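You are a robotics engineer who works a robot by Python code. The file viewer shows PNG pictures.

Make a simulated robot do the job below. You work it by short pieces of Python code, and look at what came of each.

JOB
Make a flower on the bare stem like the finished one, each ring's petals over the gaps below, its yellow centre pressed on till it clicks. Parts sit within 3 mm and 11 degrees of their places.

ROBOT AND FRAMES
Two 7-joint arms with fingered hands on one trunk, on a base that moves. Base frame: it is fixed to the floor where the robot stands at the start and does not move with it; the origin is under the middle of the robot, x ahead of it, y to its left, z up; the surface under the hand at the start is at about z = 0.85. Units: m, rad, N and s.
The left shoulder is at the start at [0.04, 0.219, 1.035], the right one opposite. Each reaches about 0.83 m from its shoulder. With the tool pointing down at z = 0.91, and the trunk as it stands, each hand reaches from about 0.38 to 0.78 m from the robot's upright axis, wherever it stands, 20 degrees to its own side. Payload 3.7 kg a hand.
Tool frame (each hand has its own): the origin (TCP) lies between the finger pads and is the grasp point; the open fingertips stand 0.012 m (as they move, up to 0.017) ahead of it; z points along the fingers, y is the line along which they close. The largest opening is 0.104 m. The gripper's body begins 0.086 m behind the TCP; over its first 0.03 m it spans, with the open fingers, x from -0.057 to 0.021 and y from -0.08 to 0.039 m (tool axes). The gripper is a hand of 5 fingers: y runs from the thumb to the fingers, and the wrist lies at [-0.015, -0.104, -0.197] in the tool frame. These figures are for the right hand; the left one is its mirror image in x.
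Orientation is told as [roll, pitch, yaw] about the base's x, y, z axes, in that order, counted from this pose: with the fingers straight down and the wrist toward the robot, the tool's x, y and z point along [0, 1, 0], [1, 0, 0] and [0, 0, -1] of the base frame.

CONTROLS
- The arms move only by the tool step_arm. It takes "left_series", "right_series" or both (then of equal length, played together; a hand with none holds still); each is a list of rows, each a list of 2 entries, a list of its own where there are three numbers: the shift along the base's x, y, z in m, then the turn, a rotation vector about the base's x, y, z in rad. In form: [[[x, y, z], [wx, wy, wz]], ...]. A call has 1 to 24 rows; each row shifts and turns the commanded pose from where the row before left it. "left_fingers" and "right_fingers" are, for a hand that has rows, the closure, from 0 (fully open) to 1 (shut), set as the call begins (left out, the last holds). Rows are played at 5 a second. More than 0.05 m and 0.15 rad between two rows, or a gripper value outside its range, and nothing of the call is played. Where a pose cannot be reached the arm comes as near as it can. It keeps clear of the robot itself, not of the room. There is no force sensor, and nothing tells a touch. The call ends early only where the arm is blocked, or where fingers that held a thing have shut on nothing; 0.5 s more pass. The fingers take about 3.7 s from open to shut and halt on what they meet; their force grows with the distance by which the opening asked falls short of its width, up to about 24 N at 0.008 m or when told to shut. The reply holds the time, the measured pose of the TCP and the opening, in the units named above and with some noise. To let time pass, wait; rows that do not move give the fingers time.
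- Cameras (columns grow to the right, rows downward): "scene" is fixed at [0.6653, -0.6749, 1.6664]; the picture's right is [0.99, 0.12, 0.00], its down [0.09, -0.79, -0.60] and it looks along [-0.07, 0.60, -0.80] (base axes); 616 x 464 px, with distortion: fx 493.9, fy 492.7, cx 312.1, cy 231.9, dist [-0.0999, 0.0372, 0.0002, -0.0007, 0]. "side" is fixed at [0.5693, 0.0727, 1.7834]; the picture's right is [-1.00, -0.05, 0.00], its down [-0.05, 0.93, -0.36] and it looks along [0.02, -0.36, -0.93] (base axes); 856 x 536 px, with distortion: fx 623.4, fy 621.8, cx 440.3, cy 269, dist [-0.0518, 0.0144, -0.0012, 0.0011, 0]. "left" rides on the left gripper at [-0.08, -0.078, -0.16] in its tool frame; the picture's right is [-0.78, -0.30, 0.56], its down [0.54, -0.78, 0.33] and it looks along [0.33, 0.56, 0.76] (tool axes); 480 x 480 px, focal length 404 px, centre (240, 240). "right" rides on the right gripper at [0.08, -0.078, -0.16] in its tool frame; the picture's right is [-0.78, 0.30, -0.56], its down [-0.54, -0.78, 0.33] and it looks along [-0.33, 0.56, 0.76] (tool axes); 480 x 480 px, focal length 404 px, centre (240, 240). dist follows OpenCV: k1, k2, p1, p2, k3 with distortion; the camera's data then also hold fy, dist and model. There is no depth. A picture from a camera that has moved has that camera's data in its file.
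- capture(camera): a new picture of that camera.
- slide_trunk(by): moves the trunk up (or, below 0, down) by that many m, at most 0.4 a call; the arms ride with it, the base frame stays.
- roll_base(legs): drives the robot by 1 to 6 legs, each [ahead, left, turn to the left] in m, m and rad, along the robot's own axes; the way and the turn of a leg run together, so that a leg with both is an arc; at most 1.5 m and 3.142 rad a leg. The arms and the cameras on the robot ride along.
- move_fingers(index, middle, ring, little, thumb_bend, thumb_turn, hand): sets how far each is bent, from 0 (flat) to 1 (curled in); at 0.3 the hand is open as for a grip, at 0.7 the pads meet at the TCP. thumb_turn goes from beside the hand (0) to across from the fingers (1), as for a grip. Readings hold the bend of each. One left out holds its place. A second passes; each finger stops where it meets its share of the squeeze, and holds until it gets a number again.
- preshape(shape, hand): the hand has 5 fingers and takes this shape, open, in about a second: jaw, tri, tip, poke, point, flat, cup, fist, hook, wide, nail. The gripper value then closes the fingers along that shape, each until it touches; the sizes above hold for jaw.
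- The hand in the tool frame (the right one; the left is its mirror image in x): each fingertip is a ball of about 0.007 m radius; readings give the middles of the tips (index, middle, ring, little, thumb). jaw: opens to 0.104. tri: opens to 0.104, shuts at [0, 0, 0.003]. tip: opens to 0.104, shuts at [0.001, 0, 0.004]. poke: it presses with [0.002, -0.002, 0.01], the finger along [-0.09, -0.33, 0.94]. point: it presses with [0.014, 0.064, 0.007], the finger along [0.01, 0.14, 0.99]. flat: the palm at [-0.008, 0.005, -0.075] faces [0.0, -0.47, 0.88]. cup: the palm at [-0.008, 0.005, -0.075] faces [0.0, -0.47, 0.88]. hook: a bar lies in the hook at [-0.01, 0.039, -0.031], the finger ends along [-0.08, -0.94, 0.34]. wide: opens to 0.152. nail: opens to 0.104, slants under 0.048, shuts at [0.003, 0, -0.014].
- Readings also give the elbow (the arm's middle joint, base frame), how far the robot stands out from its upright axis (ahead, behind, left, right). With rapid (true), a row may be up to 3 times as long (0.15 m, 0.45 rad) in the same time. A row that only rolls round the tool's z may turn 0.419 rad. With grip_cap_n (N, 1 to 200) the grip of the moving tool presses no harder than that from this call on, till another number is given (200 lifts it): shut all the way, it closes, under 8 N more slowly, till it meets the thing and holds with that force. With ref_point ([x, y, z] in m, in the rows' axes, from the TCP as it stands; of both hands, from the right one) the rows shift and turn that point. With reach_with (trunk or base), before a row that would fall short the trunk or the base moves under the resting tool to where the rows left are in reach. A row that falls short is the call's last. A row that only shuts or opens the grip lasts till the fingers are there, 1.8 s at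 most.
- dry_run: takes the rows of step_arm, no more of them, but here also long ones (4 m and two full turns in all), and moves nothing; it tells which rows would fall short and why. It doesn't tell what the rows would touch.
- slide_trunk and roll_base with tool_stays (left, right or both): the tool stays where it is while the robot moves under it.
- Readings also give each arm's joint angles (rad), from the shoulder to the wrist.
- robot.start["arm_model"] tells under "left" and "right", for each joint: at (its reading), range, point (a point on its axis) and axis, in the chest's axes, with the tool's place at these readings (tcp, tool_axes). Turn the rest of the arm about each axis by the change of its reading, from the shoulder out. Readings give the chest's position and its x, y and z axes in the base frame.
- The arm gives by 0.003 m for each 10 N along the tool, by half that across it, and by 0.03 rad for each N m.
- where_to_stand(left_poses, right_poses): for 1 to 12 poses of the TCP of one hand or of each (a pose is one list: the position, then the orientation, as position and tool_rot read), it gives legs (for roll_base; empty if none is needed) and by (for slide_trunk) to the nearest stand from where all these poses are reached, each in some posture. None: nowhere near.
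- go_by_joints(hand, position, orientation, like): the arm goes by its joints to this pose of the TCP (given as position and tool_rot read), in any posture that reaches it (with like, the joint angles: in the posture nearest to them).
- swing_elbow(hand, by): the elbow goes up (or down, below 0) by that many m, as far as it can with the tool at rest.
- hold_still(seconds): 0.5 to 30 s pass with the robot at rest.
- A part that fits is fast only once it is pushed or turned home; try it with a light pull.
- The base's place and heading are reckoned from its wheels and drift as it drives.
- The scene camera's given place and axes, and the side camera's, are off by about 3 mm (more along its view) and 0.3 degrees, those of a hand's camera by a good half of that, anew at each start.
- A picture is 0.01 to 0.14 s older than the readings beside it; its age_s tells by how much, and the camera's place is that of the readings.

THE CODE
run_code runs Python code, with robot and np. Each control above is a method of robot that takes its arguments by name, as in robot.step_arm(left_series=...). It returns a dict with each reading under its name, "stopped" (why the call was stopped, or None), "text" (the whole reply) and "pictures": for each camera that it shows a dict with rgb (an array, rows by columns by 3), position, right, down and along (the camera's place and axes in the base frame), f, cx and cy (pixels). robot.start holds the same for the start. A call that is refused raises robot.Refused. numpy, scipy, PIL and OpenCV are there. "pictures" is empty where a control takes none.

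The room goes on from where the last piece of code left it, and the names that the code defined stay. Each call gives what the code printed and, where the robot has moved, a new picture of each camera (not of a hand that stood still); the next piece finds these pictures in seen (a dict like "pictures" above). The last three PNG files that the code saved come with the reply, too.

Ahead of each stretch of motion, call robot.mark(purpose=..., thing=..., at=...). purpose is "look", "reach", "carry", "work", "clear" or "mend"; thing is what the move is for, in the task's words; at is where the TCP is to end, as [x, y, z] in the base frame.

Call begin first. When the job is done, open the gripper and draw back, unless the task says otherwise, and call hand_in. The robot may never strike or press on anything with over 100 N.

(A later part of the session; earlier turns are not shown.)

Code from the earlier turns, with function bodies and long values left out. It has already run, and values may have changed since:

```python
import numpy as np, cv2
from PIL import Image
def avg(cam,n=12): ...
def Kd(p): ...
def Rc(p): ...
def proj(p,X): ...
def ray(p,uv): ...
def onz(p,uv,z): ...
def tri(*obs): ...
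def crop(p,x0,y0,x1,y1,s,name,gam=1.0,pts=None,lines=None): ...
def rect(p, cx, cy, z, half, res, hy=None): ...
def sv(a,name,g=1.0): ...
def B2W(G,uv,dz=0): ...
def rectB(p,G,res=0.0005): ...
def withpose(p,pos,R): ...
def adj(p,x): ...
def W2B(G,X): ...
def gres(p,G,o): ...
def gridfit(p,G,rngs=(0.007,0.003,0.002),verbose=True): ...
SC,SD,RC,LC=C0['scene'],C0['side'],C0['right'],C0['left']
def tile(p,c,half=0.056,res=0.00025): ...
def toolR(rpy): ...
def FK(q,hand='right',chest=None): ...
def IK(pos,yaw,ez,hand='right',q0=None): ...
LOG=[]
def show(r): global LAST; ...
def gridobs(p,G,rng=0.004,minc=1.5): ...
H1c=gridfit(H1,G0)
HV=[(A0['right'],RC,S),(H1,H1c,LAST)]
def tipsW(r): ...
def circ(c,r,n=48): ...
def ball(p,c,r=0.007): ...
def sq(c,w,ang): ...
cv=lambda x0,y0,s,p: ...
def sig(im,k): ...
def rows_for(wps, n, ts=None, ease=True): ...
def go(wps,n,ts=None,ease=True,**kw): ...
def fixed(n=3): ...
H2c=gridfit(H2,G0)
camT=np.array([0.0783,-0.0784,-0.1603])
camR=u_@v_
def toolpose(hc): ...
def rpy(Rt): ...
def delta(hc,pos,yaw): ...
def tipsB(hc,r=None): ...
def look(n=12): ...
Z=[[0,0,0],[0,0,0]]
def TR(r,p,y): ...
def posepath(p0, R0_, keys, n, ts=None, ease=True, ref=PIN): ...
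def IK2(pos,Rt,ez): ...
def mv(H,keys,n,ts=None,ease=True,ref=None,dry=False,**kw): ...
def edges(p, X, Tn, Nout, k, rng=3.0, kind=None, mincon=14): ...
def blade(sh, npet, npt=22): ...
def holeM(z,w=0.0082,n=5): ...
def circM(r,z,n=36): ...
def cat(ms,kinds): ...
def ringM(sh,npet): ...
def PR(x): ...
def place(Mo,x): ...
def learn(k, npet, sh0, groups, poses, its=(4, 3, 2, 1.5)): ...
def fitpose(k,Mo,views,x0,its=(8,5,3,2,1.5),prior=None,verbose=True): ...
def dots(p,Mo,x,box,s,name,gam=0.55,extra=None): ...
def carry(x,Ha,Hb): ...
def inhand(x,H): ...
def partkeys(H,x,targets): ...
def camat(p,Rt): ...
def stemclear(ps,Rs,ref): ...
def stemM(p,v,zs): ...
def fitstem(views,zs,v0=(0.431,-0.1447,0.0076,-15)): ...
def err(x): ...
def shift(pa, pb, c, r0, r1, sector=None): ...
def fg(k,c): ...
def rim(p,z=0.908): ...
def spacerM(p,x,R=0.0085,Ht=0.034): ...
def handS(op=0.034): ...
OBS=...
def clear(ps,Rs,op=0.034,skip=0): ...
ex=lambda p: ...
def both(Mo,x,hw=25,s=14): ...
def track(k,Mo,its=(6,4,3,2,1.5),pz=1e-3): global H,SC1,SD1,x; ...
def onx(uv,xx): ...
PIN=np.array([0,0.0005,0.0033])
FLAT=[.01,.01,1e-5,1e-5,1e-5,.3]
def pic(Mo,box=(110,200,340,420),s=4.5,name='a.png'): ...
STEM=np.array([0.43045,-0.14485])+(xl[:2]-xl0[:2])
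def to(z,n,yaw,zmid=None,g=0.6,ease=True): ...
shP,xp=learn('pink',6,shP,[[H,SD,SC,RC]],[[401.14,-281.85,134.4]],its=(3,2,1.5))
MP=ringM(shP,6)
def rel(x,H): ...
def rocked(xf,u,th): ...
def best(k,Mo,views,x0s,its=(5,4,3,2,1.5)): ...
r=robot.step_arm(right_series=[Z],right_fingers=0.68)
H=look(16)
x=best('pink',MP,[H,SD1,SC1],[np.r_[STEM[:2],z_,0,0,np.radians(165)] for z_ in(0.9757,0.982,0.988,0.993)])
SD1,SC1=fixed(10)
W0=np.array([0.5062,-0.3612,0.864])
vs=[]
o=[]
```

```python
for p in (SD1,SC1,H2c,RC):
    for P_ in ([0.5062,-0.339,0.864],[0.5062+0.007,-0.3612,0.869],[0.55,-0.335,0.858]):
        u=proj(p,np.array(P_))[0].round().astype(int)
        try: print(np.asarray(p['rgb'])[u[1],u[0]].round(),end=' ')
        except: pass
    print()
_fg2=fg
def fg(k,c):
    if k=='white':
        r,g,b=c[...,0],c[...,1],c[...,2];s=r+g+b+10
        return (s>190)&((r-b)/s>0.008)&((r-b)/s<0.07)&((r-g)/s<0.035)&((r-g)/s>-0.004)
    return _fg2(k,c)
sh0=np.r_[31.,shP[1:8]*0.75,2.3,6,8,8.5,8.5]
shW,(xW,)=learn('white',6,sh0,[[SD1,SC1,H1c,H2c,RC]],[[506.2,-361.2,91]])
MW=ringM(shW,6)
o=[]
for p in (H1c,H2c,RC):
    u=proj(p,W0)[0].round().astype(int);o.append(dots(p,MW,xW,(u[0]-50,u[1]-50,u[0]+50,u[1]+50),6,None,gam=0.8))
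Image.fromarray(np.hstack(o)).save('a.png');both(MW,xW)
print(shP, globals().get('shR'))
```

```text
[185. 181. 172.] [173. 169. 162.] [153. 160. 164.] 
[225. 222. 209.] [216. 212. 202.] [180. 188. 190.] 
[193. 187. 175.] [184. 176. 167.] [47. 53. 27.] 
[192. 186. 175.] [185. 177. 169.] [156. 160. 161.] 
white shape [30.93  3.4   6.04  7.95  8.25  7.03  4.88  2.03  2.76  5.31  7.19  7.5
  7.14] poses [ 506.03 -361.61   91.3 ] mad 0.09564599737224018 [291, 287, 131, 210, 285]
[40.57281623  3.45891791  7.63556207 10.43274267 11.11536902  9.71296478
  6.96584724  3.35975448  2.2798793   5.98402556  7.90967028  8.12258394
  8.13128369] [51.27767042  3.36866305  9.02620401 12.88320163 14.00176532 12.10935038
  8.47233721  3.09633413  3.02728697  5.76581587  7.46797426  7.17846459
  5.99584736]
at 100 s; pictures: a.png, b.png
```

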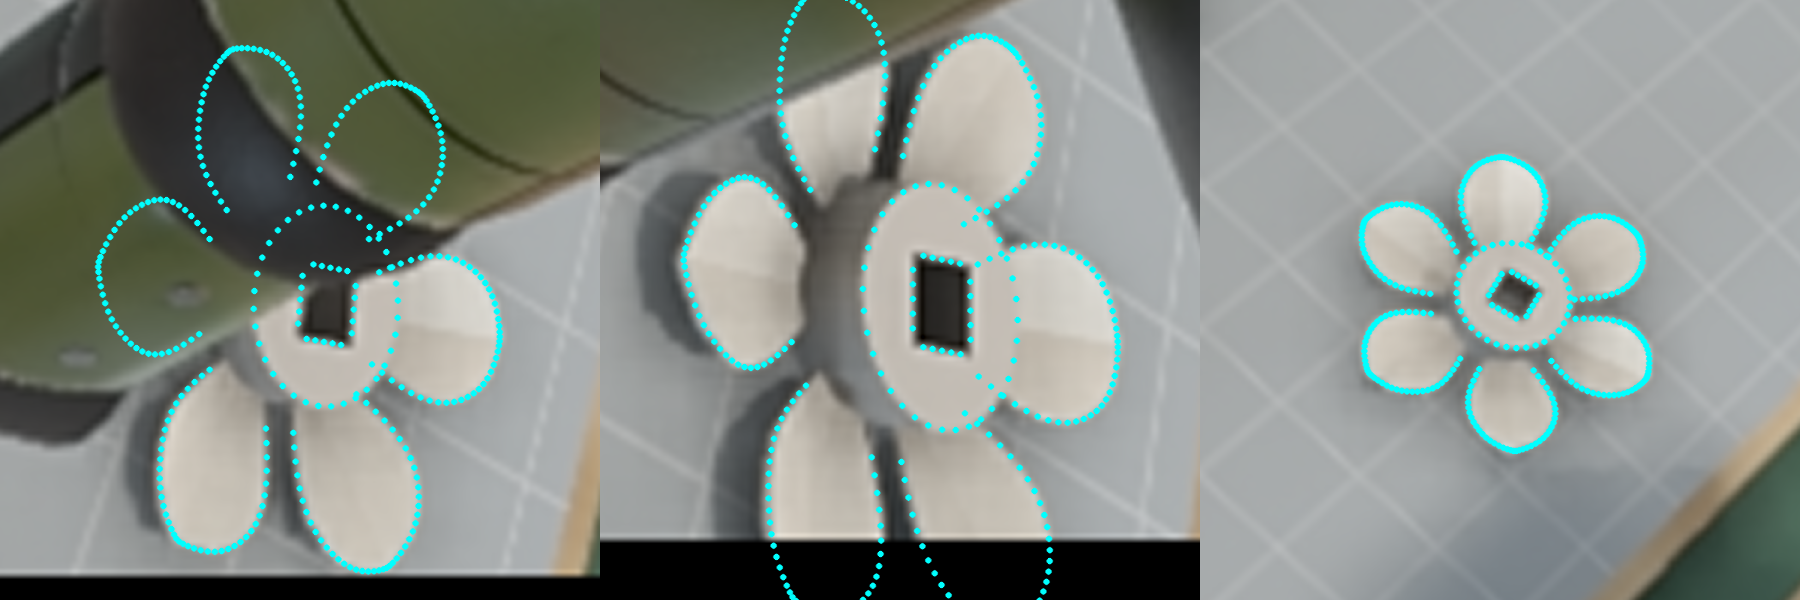

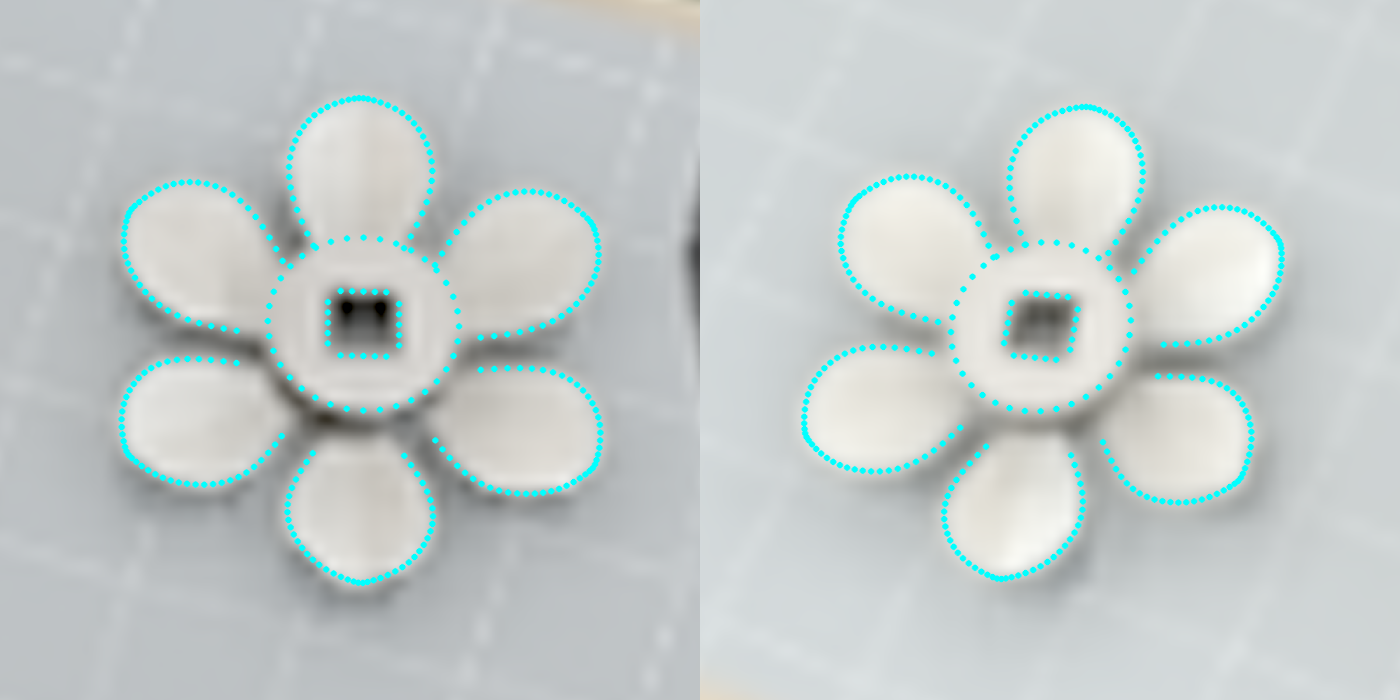

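```python
for i,(h,hc,r_) in enumerate(HV):
    try:
        T=tipsB(hc,r_)[[0,4]]
    except Exception as e:
        continue
    if T[:,2].min()<0.9:
        print(i,'t',r_['time_s'],'op',r_['right_opening'],'rot',np.degrees(r_['right_tool_rot']).round(1),'idx',((T[0]-[0,0,.858])*1000).round(1),'th',((T[1]-[0,0,.858])*1000).round(1),'tips',r_['right_fingertips'][0],r_['right_fingertips'][4])
```

```text
2 t 7.6 op 0.0338 rot [ -0.1  -0.2 -10.7] idx [ 570.2 -246.    34.3] th [ 522.  -245.4   35. ] tips [0.0089, 0.0237, 0.0038] [0.0006, -0.0238, 0.003]
3 t 9.9 op 0.0343 rot [ 0.1 -0.1 -4.2] idx [ 599.  -176.3   12.7] th [ 551.1 -181.1   13.5] tips [0.0089, 0.0237, 0.0038] [0.0006, -0.0238, 0.003]
4 t 12.1 op 0.0201 rot [ 0.1 -0.1 -4.2] idx [ 590.5 -175.2   11.3] th [ 561.  -182.2   11.8] tips [0.0088, 0.0143, 0.0035] [-0.0004, -0.0146, 0.003]
6 t 16.7 op 0.0325 rot [ 19.9   1.7 -26.4] idx [ 599.1 -197.    22.3] th [ 554.6 -177.2   25.6] tips [0.0008, 0.0234, 0.0043] [-0.0005, -0.0254, 0.002]
7 t 17.8 op 0.0331 rot [ 20.1  -3.2 -26.2] idx [ 597.4 -196.    10.3] th [ 552.7 -176.2    9.4] tips [0.0008, 0.0234, 0.0043] [-0.0005, -0.0254, 0.002]
8 t 19.3 op 0.016 rot [ 20.1  -3.  -26.3] idx [ 586.1 -190.     9.3] th [ 558.2 -177.1    8.6] tips [0.0002, 0.0111, 0.0041] [-0.0001, -0.0196, 0.0031]
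9 t 20.7 op 0.0157 rot [ 20.   -3.  -26.3] idx [ 587.4 -191.6   39.2] th [ 558.1 -178.6   38.3] tips [0.0012, 0.0131, 0.0039] [0.0003, -0.0189, 0.0028]
16 t 35.0 op 0.0331 rot [13.1 -2.8 44.5] idx [ 543.1 -122.6   41.4] th [ 508.1 -156.6   40.5] tips [-0.0005, 0.0243, 0.0038] [0.0002, -0.0245, 0.0025]
17 t 35.9 op 0.0331 rot [12.9 -2.3 44.9] idx [ 542.5 -121.1   25.7] th [ 507.8 -155.5   25.1] tips [-0.0005, 0.0243, 0.0038] [0.0002, -0.0245, 0.0025]
18 t 37.4 op 0.0128 rot [12.9 -2.3 44.9] idx [ 535.2 -127.3   25.6] th [ 516.3 -147.4   25.1] tips [0.0006, 0.015, 0.0039] [0.0, -0.0126, 0.003]
25 t 55.1 op 0.0219 rot [10.2 -0.2 63. ] idx [590.9 -23.6  22.2] th [572.  -59.9  23.7] tips [-0.0003, 0.0198, 0.0044] [0.0004, -0.0211, 0.0029]
26 t 56.1 op 0.0222 rot [ 9.9 -0.3 62.9] idx [592.5 -23.5  10.6] th [574.1 -59.   10.9] tips [-0.0003, 0.0198, 0.0044] [0.0001, -0.0201, 0.0039]
27 t 56.8 op 0.0144 rot [10.  -0.1 62.9] idx [591.6 -26.6   8.9] th [575.2 -57.3  12. ] tips [-0.0009, 0.0162, 0.0058] [0.0003, -0.0186, 0.0029]
28 t 58.5 op 0.0168 rot [10.   0.2 62.9] idx [590.1 -26.4  20.4] th [576.1 -55.8  21.2] tips [0.0009, 0.0146, 0.0042] [0.0002, -0.018, 0.0034]
29 t 60.0 op 0.0165 rot [10.   0.2 62.9] idx [591.3 -26.4  20.3] th [577.2 -55.7  20.5] tips [-0.0001, 0.0153, 0.0039] [-0.0008, -0.0172, 0.0037]
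35 t 73.1 op 0.0227 rot [ 7.8  0.2 14.6] idx [ 420.8 -276.9   21.7] th [ 381.9 -287.6   24.4] tips [-0.0001, 0.0199, 0.0053] [-0.0003, -0.0205, 0.0027]
36 t 74.4 op 0.0278 rot [ 7.8  0.2 14.6] idx [ 418.4 -276.5   11.2] th [ 380.3 -287.5   13.7] tips [0.0005, 0.0183, 0.0038] [-0.0001, -0.0214, 0.0013]
37 t 75.8 op 0.0246 rot [ 8.   0.  14.6] idx [ 417.6 -277.6   10.2] th [ 385.  -285.9   11.8] tips [-0.0003, 0.0171, 0.0035] [0.0001, -0.0165, 0.002]
38 t 77.5 op 0.0079 rot [ 8.   0.2 14.7] idx [ 412.4 -277.8   22.2] th [ 388.9 -285.1   22.6] tips [0.0014, 0.011, 0.0036] [0.0004, -0.0136, 0.0032]
39 t 78.8 op 0.0599 rot [ 8.   8.4 20.7] idx [ 418.3 -273.8   21.8] th [ 350.3 -300.    33.6] tips [0.0005, 0.0355, 0.0041] [0.0002, -0.0383, 0.0032]
40 t 80.1 op 0.0591 rot [ 8.   8.1 20.6] idx [ 420.9 -274.2    8.3] th [ 351.4 -299.7   20.3] tips [-0.0006, 0.0367, 0.0044] [0.0002, -0.0383, 0.0032]
41 t 81.8 op 0.047 rot [ 8.1  8.  20.6] idx [ 416.6 -275.3    8.4] th [ 358.6 -296.9   19. ] tips [-0.0002, 0.0299, 0.0044] [0.0004, -0.0329, 0.0027]
42 t 82.8 op 0.0298 rot [ 7.9  8.5 20.6] idx [ 405.3 -279.5   16.1] th [ 367.6 -294.9   22.3] tips [0.0009, 0.0183, 0.0033] [-0.0001, -0.0229, 0.0031]
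43 t 82.8 op 0.0298 rot [ 7.9  8.5 20.6] idx [ 405.5 -279.5   16.2] th [ 367.8 -294.9   22.3] tips [0.0009, 0.0183, 0.0033] [-0.0001, -0.0229, 0.0031]
44 t 85.9 op 0.0216 rot [ 8.2 -0.3 62.8] idx [ 394.7 -271.    23.2] th [ 376.4 -306.9   24. ] tips [-0.0002, 0.0196, 0.004] [-0.0002, -0.0207, 0.0032]
45 t 87.2 op 0.0228 rot [ 8.3 -0.2 62.6] idx [ 392.7 -273.3   12.2] th [ 375.1 -308.9   13.1] tips [-0.0002, 0.0196, 0.004] [-0.0008, -0.0201, 0.003]
46 t 89.2 op 0.0179 rot [ 8.1 -0.2 62.6] idx [ 390.6 -275.4   11. ] th [ 376.  -303.5   11. ] tips [0.0007, 0.0156, 0.0038] [0.0008, -0.0161, 0.0037]
47 t 90.7 op 0.016 rot [ 8.3 -0.2 62.6] idx [ 388.6 -278.8   20.7] th [ 379.1 -300.9   21.2] tips [0.0016, 0.0117, 0.0025] [-0.0001, -0.0123, 0.0018]
48 t 92.6 op 0.016 rot [ 8.  13.8 65.6] idx [ 390.1 -273.5   33.2] th [ 382.2 -295.4   39.4] tips [0.0016, 0.0117, 0.0025] [-0.0001, -0.0123, 0.0018]
at 100 s; pictures: none, as the robot has not moved
```

```python
hR=avg('right',30);hL=avg('left',30)
a=crop(hR,205,205,305,305,8,None,0.5);b=crop(hR,175,325,275,425,8,None,0.5)
Image.fromarray(np.hstack([a,b])).save('a.png')
crop(hL,0,0,480,480,2.2,'b.png',0.6)
h=HV[39][0];crop(h,130,170,380,470,4,'c.png',0.5)
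```

```text
at 100 s; pictures: a.png, b.png, c.png
```

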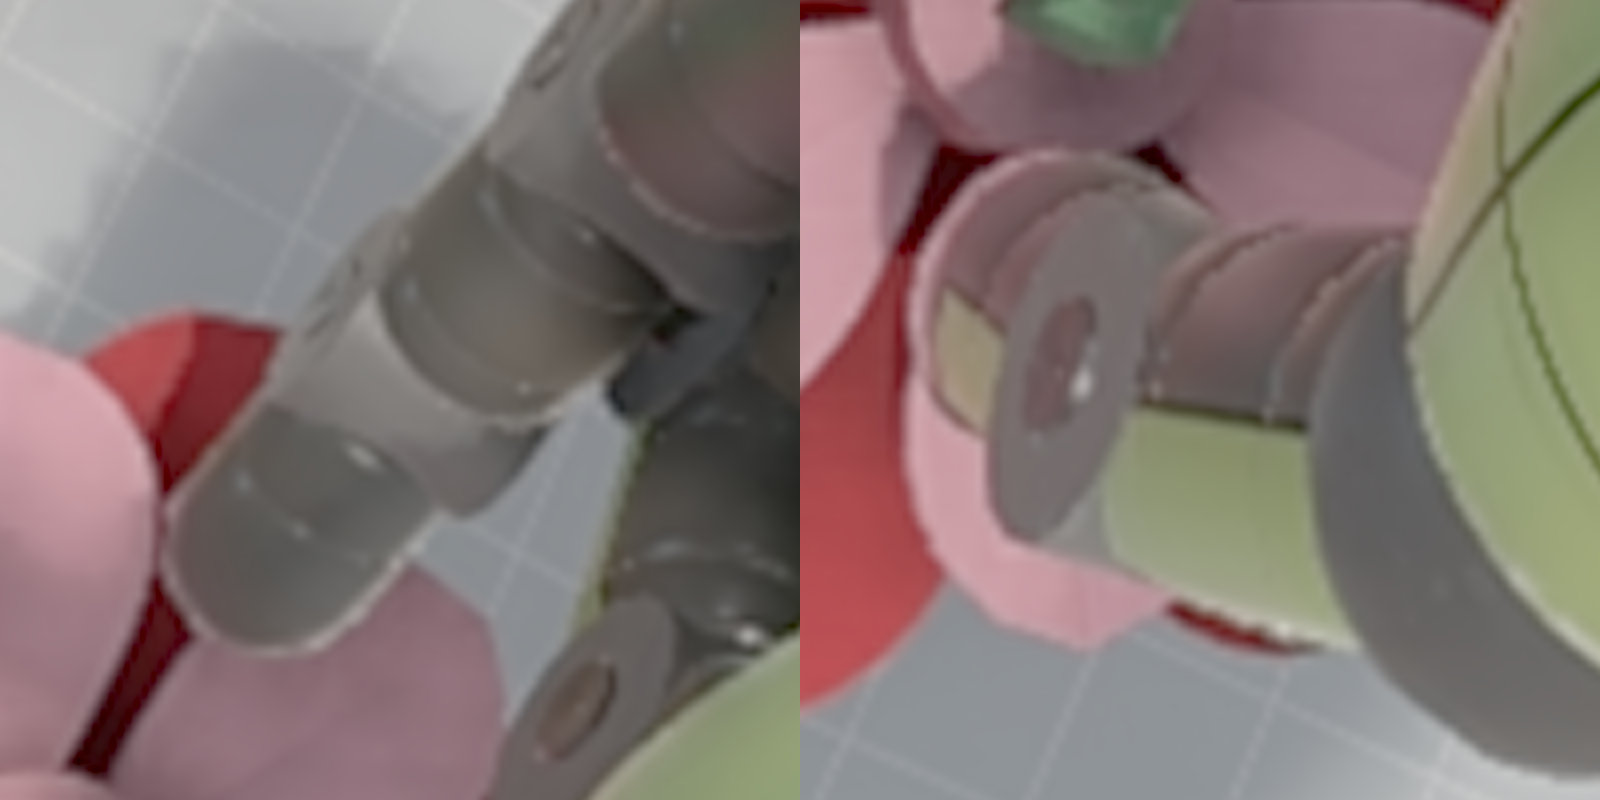

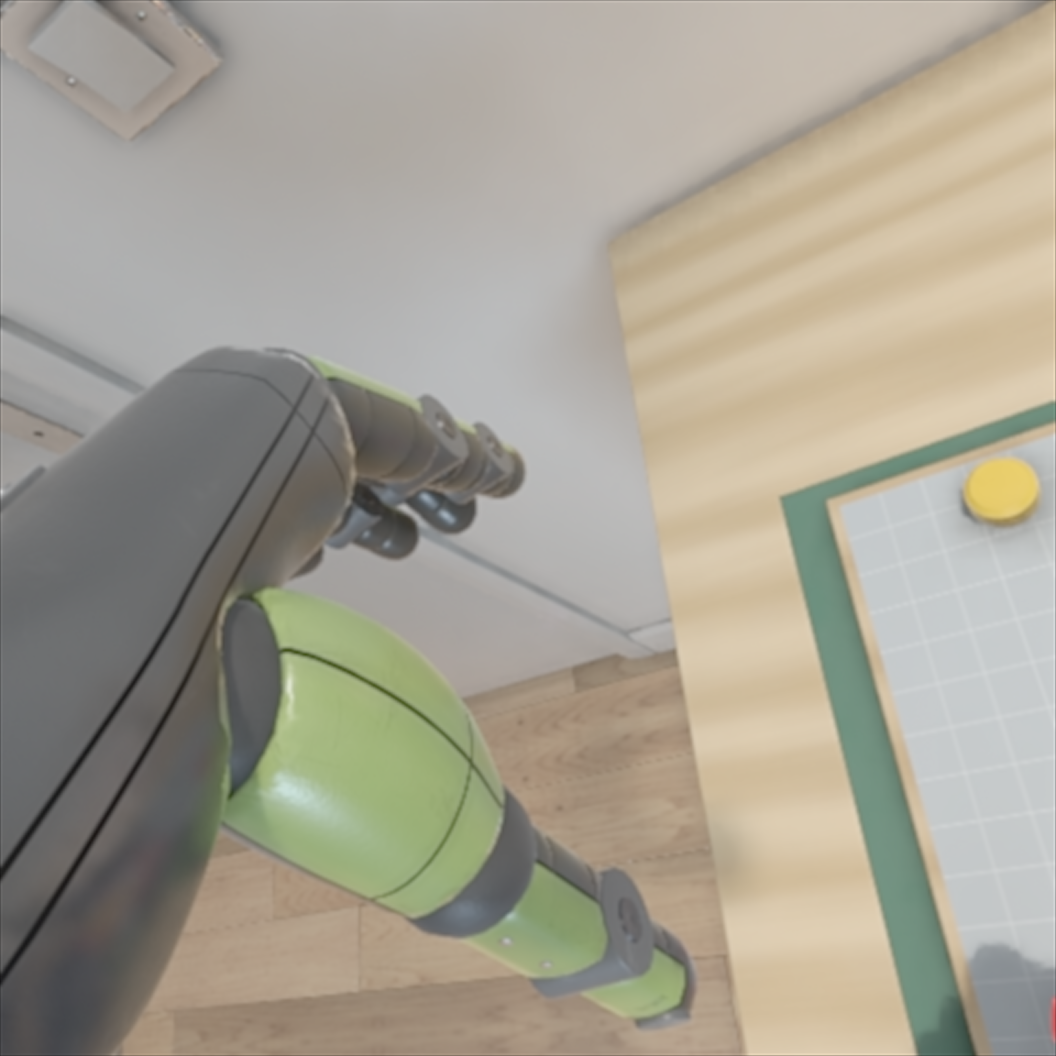

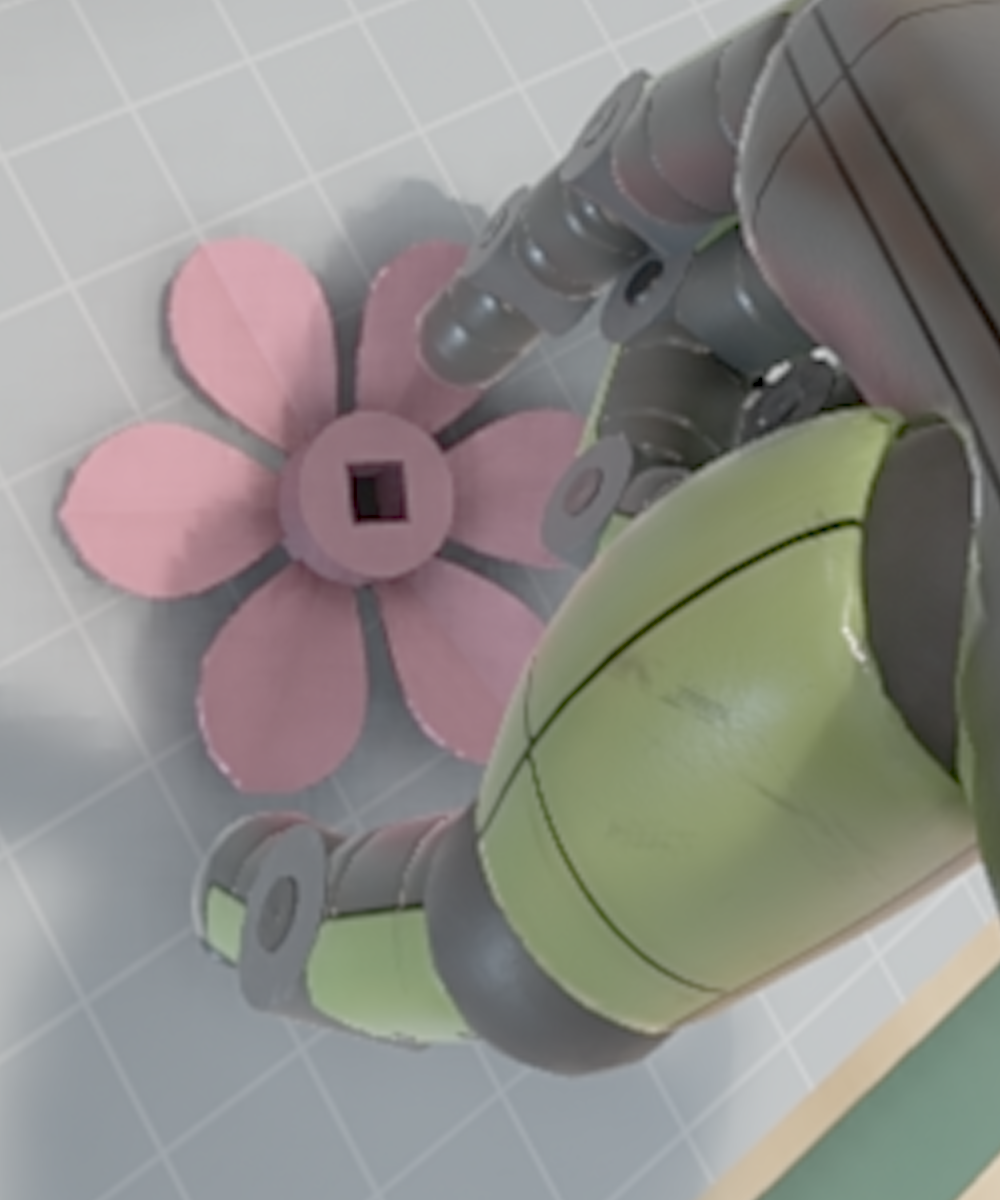

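```python
rr=hL['r'];print({k:v for k,v in LAST.items() if k.startswith('left')})
# left cam in tool frame
cl=dict(hL);cl['position']=np.array([-0.08,-0.078,-0.16]);M_=camR*np.array([-1,1,1]);
cl['right']=-M_[0];cl['down']=M_[1];cl['along']=M_[2];print(cl['right'],cl['down'],cl['along'])
tl=np.array(LAST['left_fingertips'])
a=crop(cl,255,410,325,480,12,None,0.7,lines=[ball(cl,tl[4],0.008)]);b=crop(cl,185,175,255,245,12,None,0.7,lines=[ball(cl,tl[0],0.007)])
Image.fromarray(np.hstack([a,b])).save('a.png')
print(hL['position'],hL['right'],hL['down'],hL['along'])
crop(SC1,270,20,375,100,12,'b.png',0.7)
```

```text
{'left_position': [0.589, 0.0663, 1.133], 'left_tool_rot': [0.002, 0.003, 0.002], 'left_opening': 0.1036, 'left_shape': 'jaw', 'left_bend': [0.3, 0.3, 0.3, 0.3, 0.3, 0.97], 'left_fingertips': [[-0.0062, 0.0584, 0.0031], [0.0114, 0.0589, 0.0034], [0.0277, 0.0599, 0.0002], [0.0428, 0.0568, -0.0191], [-0.0003, -0.0592, 0.0022]], 'left_joint angles': [1.759, 0.045, -0.653, 1.038, 0.651, -1.962, 0.572], 'left_elbow': [0.3507, 0.2213, 1.1077]}
[-0.77556229 -0.29429802  0.55847275] [ 0.53465298 -0.77659207  0.33324308] [0.33563274 0.55703989 0.75964283]
[ 0.5112 -0.0138  1.2939] [-0.2968 -0.7763 -0.5562] [-0.778   0.5343 -0.3305] [ 0.5538  0.3345 -0.7625]
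at 100 s; pictures: a.png, b.png
```

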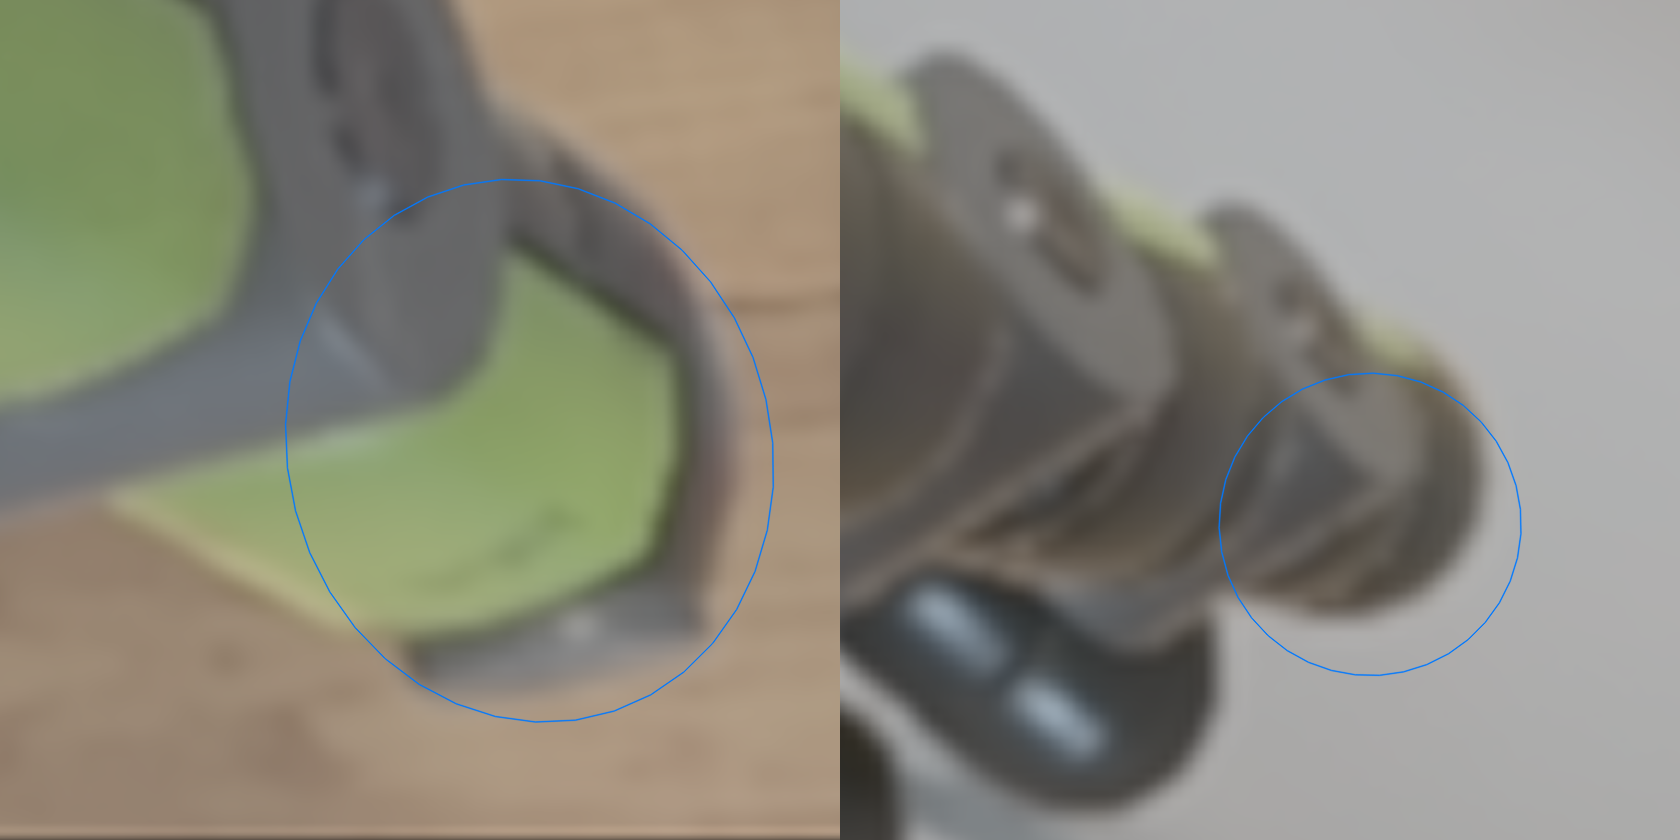

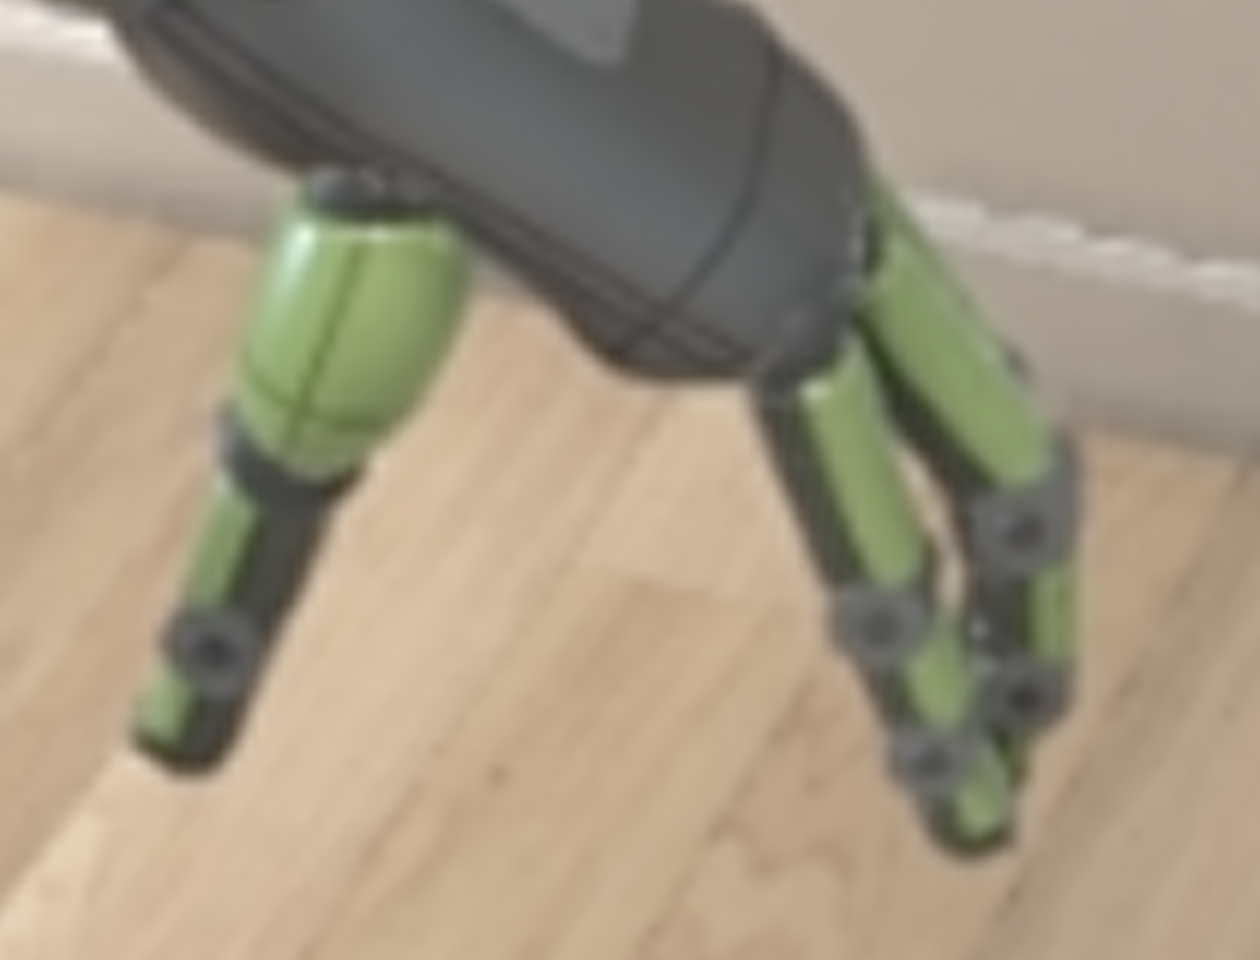

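```python
for l in LOG:
    if l.get('right_shape')=='nail': print(l['time_s'],l['right_opening'],l['right_fingertips'],l['right_bend'])
for i,(h,hc,r_) in enumerate(HV):
    if r_.get('right_shape')=='nail': print('HV',i);crop(hc,130,150,380,450,4,'c.png',0.5,lines=[ball(hc,t,q) for t,q in zip(tipsB(hc,r_)[[0,4]],(0.007,0.008))])
NPIN=np.array([0.002,0,-0.014])
p,Rt=toolpose(H);n0=p+Rt@NPIN;print(n0)
keys=[(n0+[0,0,0.03],Rt),(np.array([0.455,-0.23,1.035]),TR(5,8,70)),(np.array([0.50,-0.345,0.95]),TR(1,1,62)),(np.r_[xW[:2],0.858+0.0155+0.015],TR(0,0,61))]
ps,Rs=mv(H,keys,18,ref=NPIN,dry=True)
```

```text
46.8 0.0945 [[-0.0001, 0.0578, 0.0034], [-0.009, -0.0042, -0.0477], [-0.0256, -0.0068, -0.0575], [-0.0363, -0.0092, -0.0639], [0.0007, -0.0586, 0.003]] [0.32, 0.93, 0.96, 0.98, 0.34, 1.0]
50.8 0.0324 [[0.0019, 0.0231, -0.0139], [-0.0087, -0.0043, -0.0465], [-0.0246, -0.008, -0.0555], [-0.037, -0.0084, -0.062], [0.0023, -0.0238, -0.0147]] [0.7, 0.93, 0.95, 0.96, 0.5, 1.0]
HV 24
[ 0.43248244 -0.13695489  1.02243762]
max row 0.0325 0.051
   stem thumb step 0 gap 0.007
   spacer index step 0 gap 0.032
   red index step 0 gap 0.02
   pink index step 0 gap 0.007
every row is in reach
right fingertips at the last pose, as now bent (base frame): [[0.519, -0.342, 0.872], [0.514, -0.368, 0.925], [0.526, -0.38, 0.932], [0.536, -0.386, 0.939], [0.496, -0.383, 0.873]]
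at 100 s; pictures: scene, side, c.png
```

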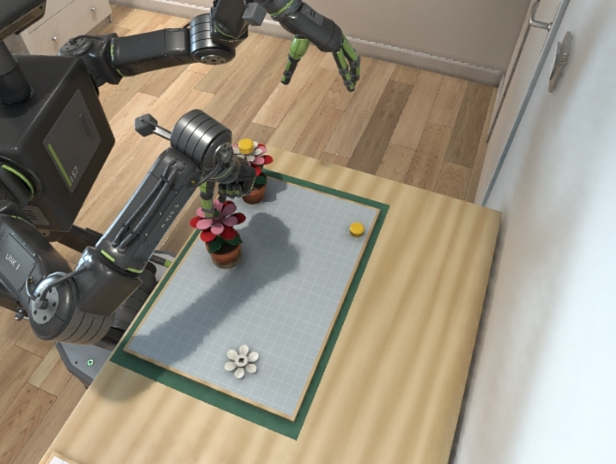

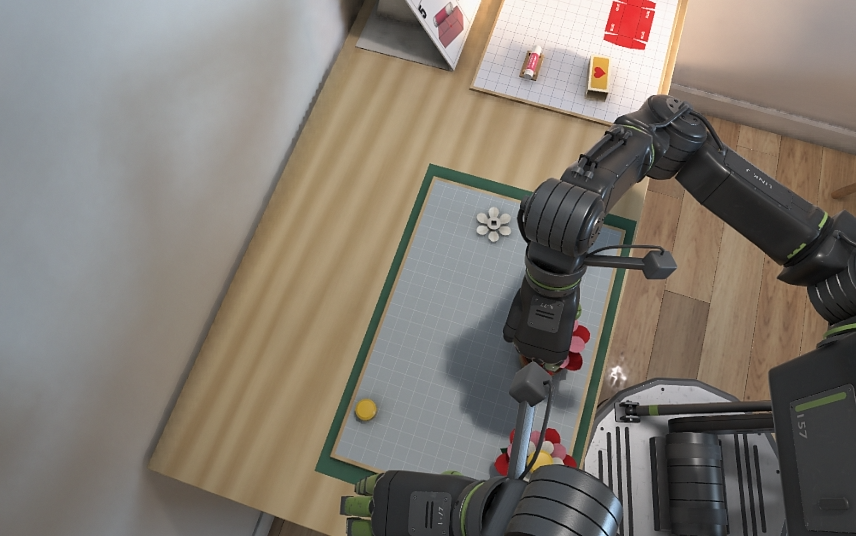

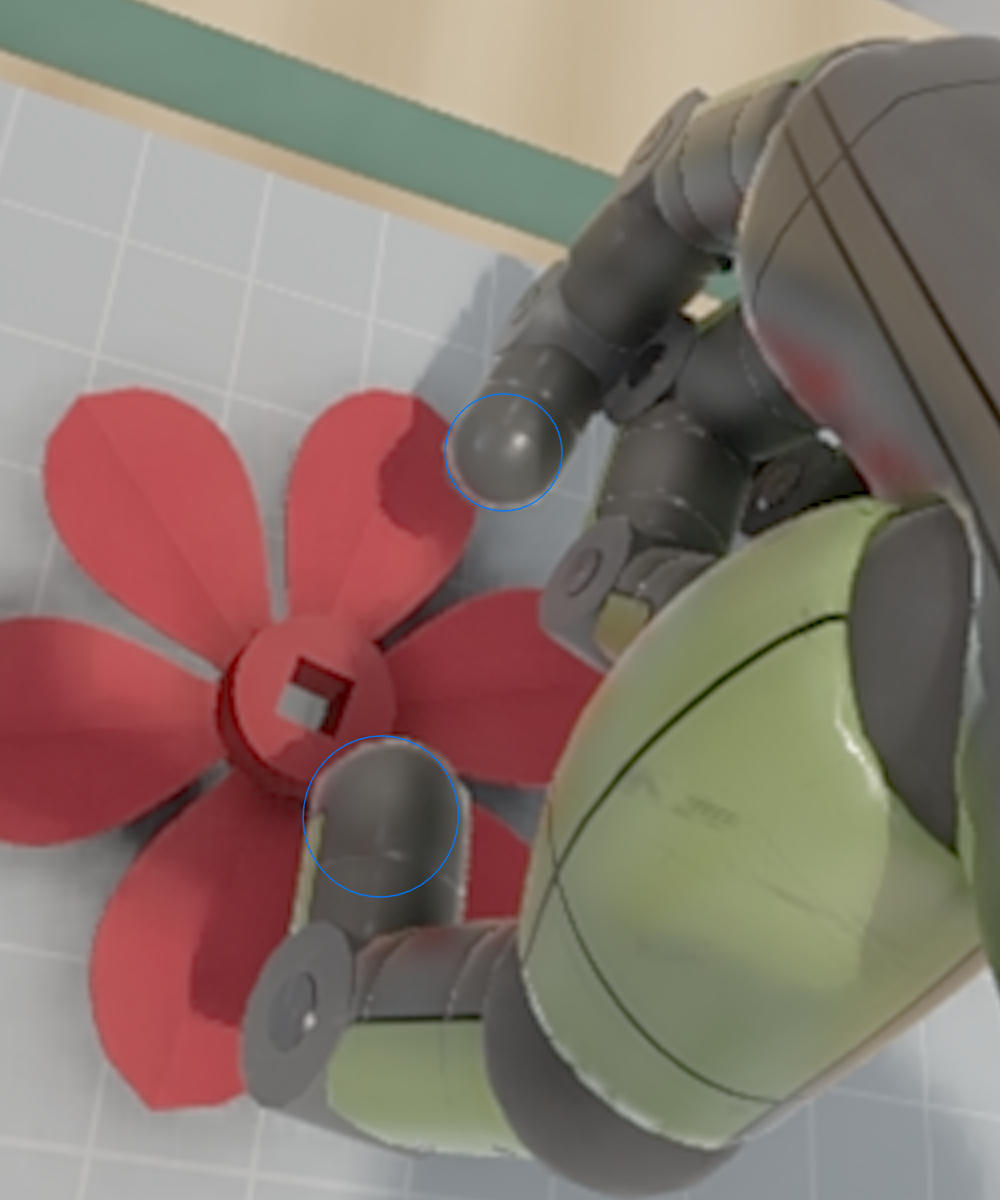

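```python
def onx(u,xt):
    d=np.array([(u[0]-240)/404,(u[1]-240)/404,1])@camR;return (camT+d*(xt-camT[0])/d[0])*1000
for xt in(0.010,0.0115,0.013): print('thumb IP',onx((203,402.5),xt).round(1))
for xt in(0.009,0.0105,0.012): print('index DIP',onx((261,226),xt).round(1))
print('tip shape now');
for xt in(0.008,0.0095,0.011): print('thumb IP',onx((175+(1062-800)/8,325+365/8),xt).round(1),'index DIP',onx((205+333/8,205+298/8),xt-0.001).round(1))
print(LAST['right_fingertips'])
```

```text
thumb IP [ 10.  -47.4 -25.8]
thumb IP [ 11.5 -48.1 -28.7]
thumb IP [ 13.  -48.8 -31.7]
index DIP [  9.   37.8 -20.9]
index DIP [ 10.5  35.3 -23.9]
index DIP [ 12.   32.8 -26.9]
tip shape now
thumb IP [  8.  -33.9 -16.7] index DIP [ 7.  34.7 -7.6]
thumb IP [  9.5 -34.9 -19.8] index DIP [  8.5  32.4 -10.8]
thumb IP [ 11.  -35.8 -22.9] index DIP [ 10.  30. -14.]
[[-0.0005, 0.0225, 0.0036], [-0.0091, -0.0032, -0.049], [-0.0245, -0.0069, -0.0563], [-0.0361, -0.0079, -0.0634], [0.0001, -0.0239, 0.0029]]
at 100 s; pictures: none, as the robot has not moved
```

```python
robot.mark(purpose='clear',thing='pink petal ring',at=[0.436,-0.155,1.045])
P1=mv(H,[(n0+[0,0,0.02],Rt),(n0+[0.004,-0.016,0.036],TR(7,12,75))],5,ref=NPIN)
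robot.mark(purpose='reach',thing='white petal ring',at=[float(xW[0]),float(xW[1]),0.861])
show(robot.preshape(shape='nail',hand='right'))
keys=[(np.array([0.46,-0.24,1.035]),TR(4,7,69)),(np.array([0.50,-0.345,0.95]),TR(1,1,62)),(np.r_[xW[:2],0.858+0.016+0.011],TR(0,0,61))]
mv(P1,keys,16,ref=NPIN,right_fingers=0.72)
H=look(16);SD1,SC1=fixed()
x=fitpose('white',MW,[H,SD1,SC1],xW,its=(4,3,2,1.5),prior=FLAT)
PIN_tip=PIN.copy();PIN=NPIN
rel(x,H);pic(MW);both(MW,x,hw=30,s=12)
```

```text
max row 0.0111 0.023
t 101.7 stopped None pos [0.4373, -0.1557, 1.0462] rot deg [ 6.88 12.03 75.06] open 0.0336
 tips [[-0.0005, 0.0225, 0.0036], [-0.0095, -0.004, -0.0478], [-0.0245, -0.0069, -0.0563], [-0.036, -0.0076, -0.0615], [0.0001, -0.0239, 0.0029]] bend [0.57, 0.93, 0.95, 0.96, 0.58, 1.0]
 q [1.749, 0.67, -1.082, 1.513, 1.957, -1.789, -0.234] elbow [0.2936, -0.402, 1.0911] chest [0.0024, -0.0013, 1.0356]
t 102.6 stopped None pos [0.4372, -0.1556, 1.0461] rot deg [ 6.88 12.09 75.06] open 0.0933
 tips [[0.0002, 0.0541, 0.0048], [-0.0087, -0.0027, -0.0471], [-0.0245, -0.0069, -0.0563], [-0.036, -0.0076, -0.0615], [-0.0005, -0.0579, 0.0024]] bend [0.33, 0.93, 0.95, 0.96, 0.35, 0.98]
 q [1.749, 0.67, -1.082, 1.515, 1.957, -1.789, -0.234] elbow [0.2936, -0.402, 1.0911] chest [0.0025, -0.0011, 1.0356]
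max row 0.03 0.039
t 106.1 stopped None pos [0.5066, -0.3602, 0.8717] rot deg [ 0.    0.11 60.79] open 0.0282
 tips [[0.0023, 0.023, -0.013], [-0.0093, -0.0045, -0.0477], [-0.0245, -0.0069, -0.0563], [-0.036, -0.0076, -0.0615], [0.0022, -0.0216, -0.0147]] bend [0.7, 0.93, 0.95, 0.96, 0.5, 1.0]
 q [1.288, 1.14, -1.047, 1.415, 1.88, -1.37, -0.827] elbow [0.1829, -0.4993, 1.0025] chest [0.0018, -0.001, 1.0359]
202 mad px 0.048 dpos mm [ 0.9 -1.4 -1. ] drot deg [ 0.   -0.01  0.07] sd mm [0.05 0.05 0.06]
TCP(board) [ 0.5069 -0.3607  0.8706] [3.00e-02 2.30e-01 6.08e+01]
white pos [ 505.67 -361.71  858.  ] tilt/yaw [ 0.   -0.   91.31] n [132, 98, 14] mad 0.208 sd [0.03 0.03 0.01 0.   0.   0.08]
 index/thumb/pinch (along,left,up) mm [[24.5, 1.7, 25.5], [-20.1, 1.6, 27.4], [1.5, 1.4, 26.6]] pinch-hub world [-0.5  2.  26.6]
at 106 s; pictures: scene, right, side, a.png, b.png
```

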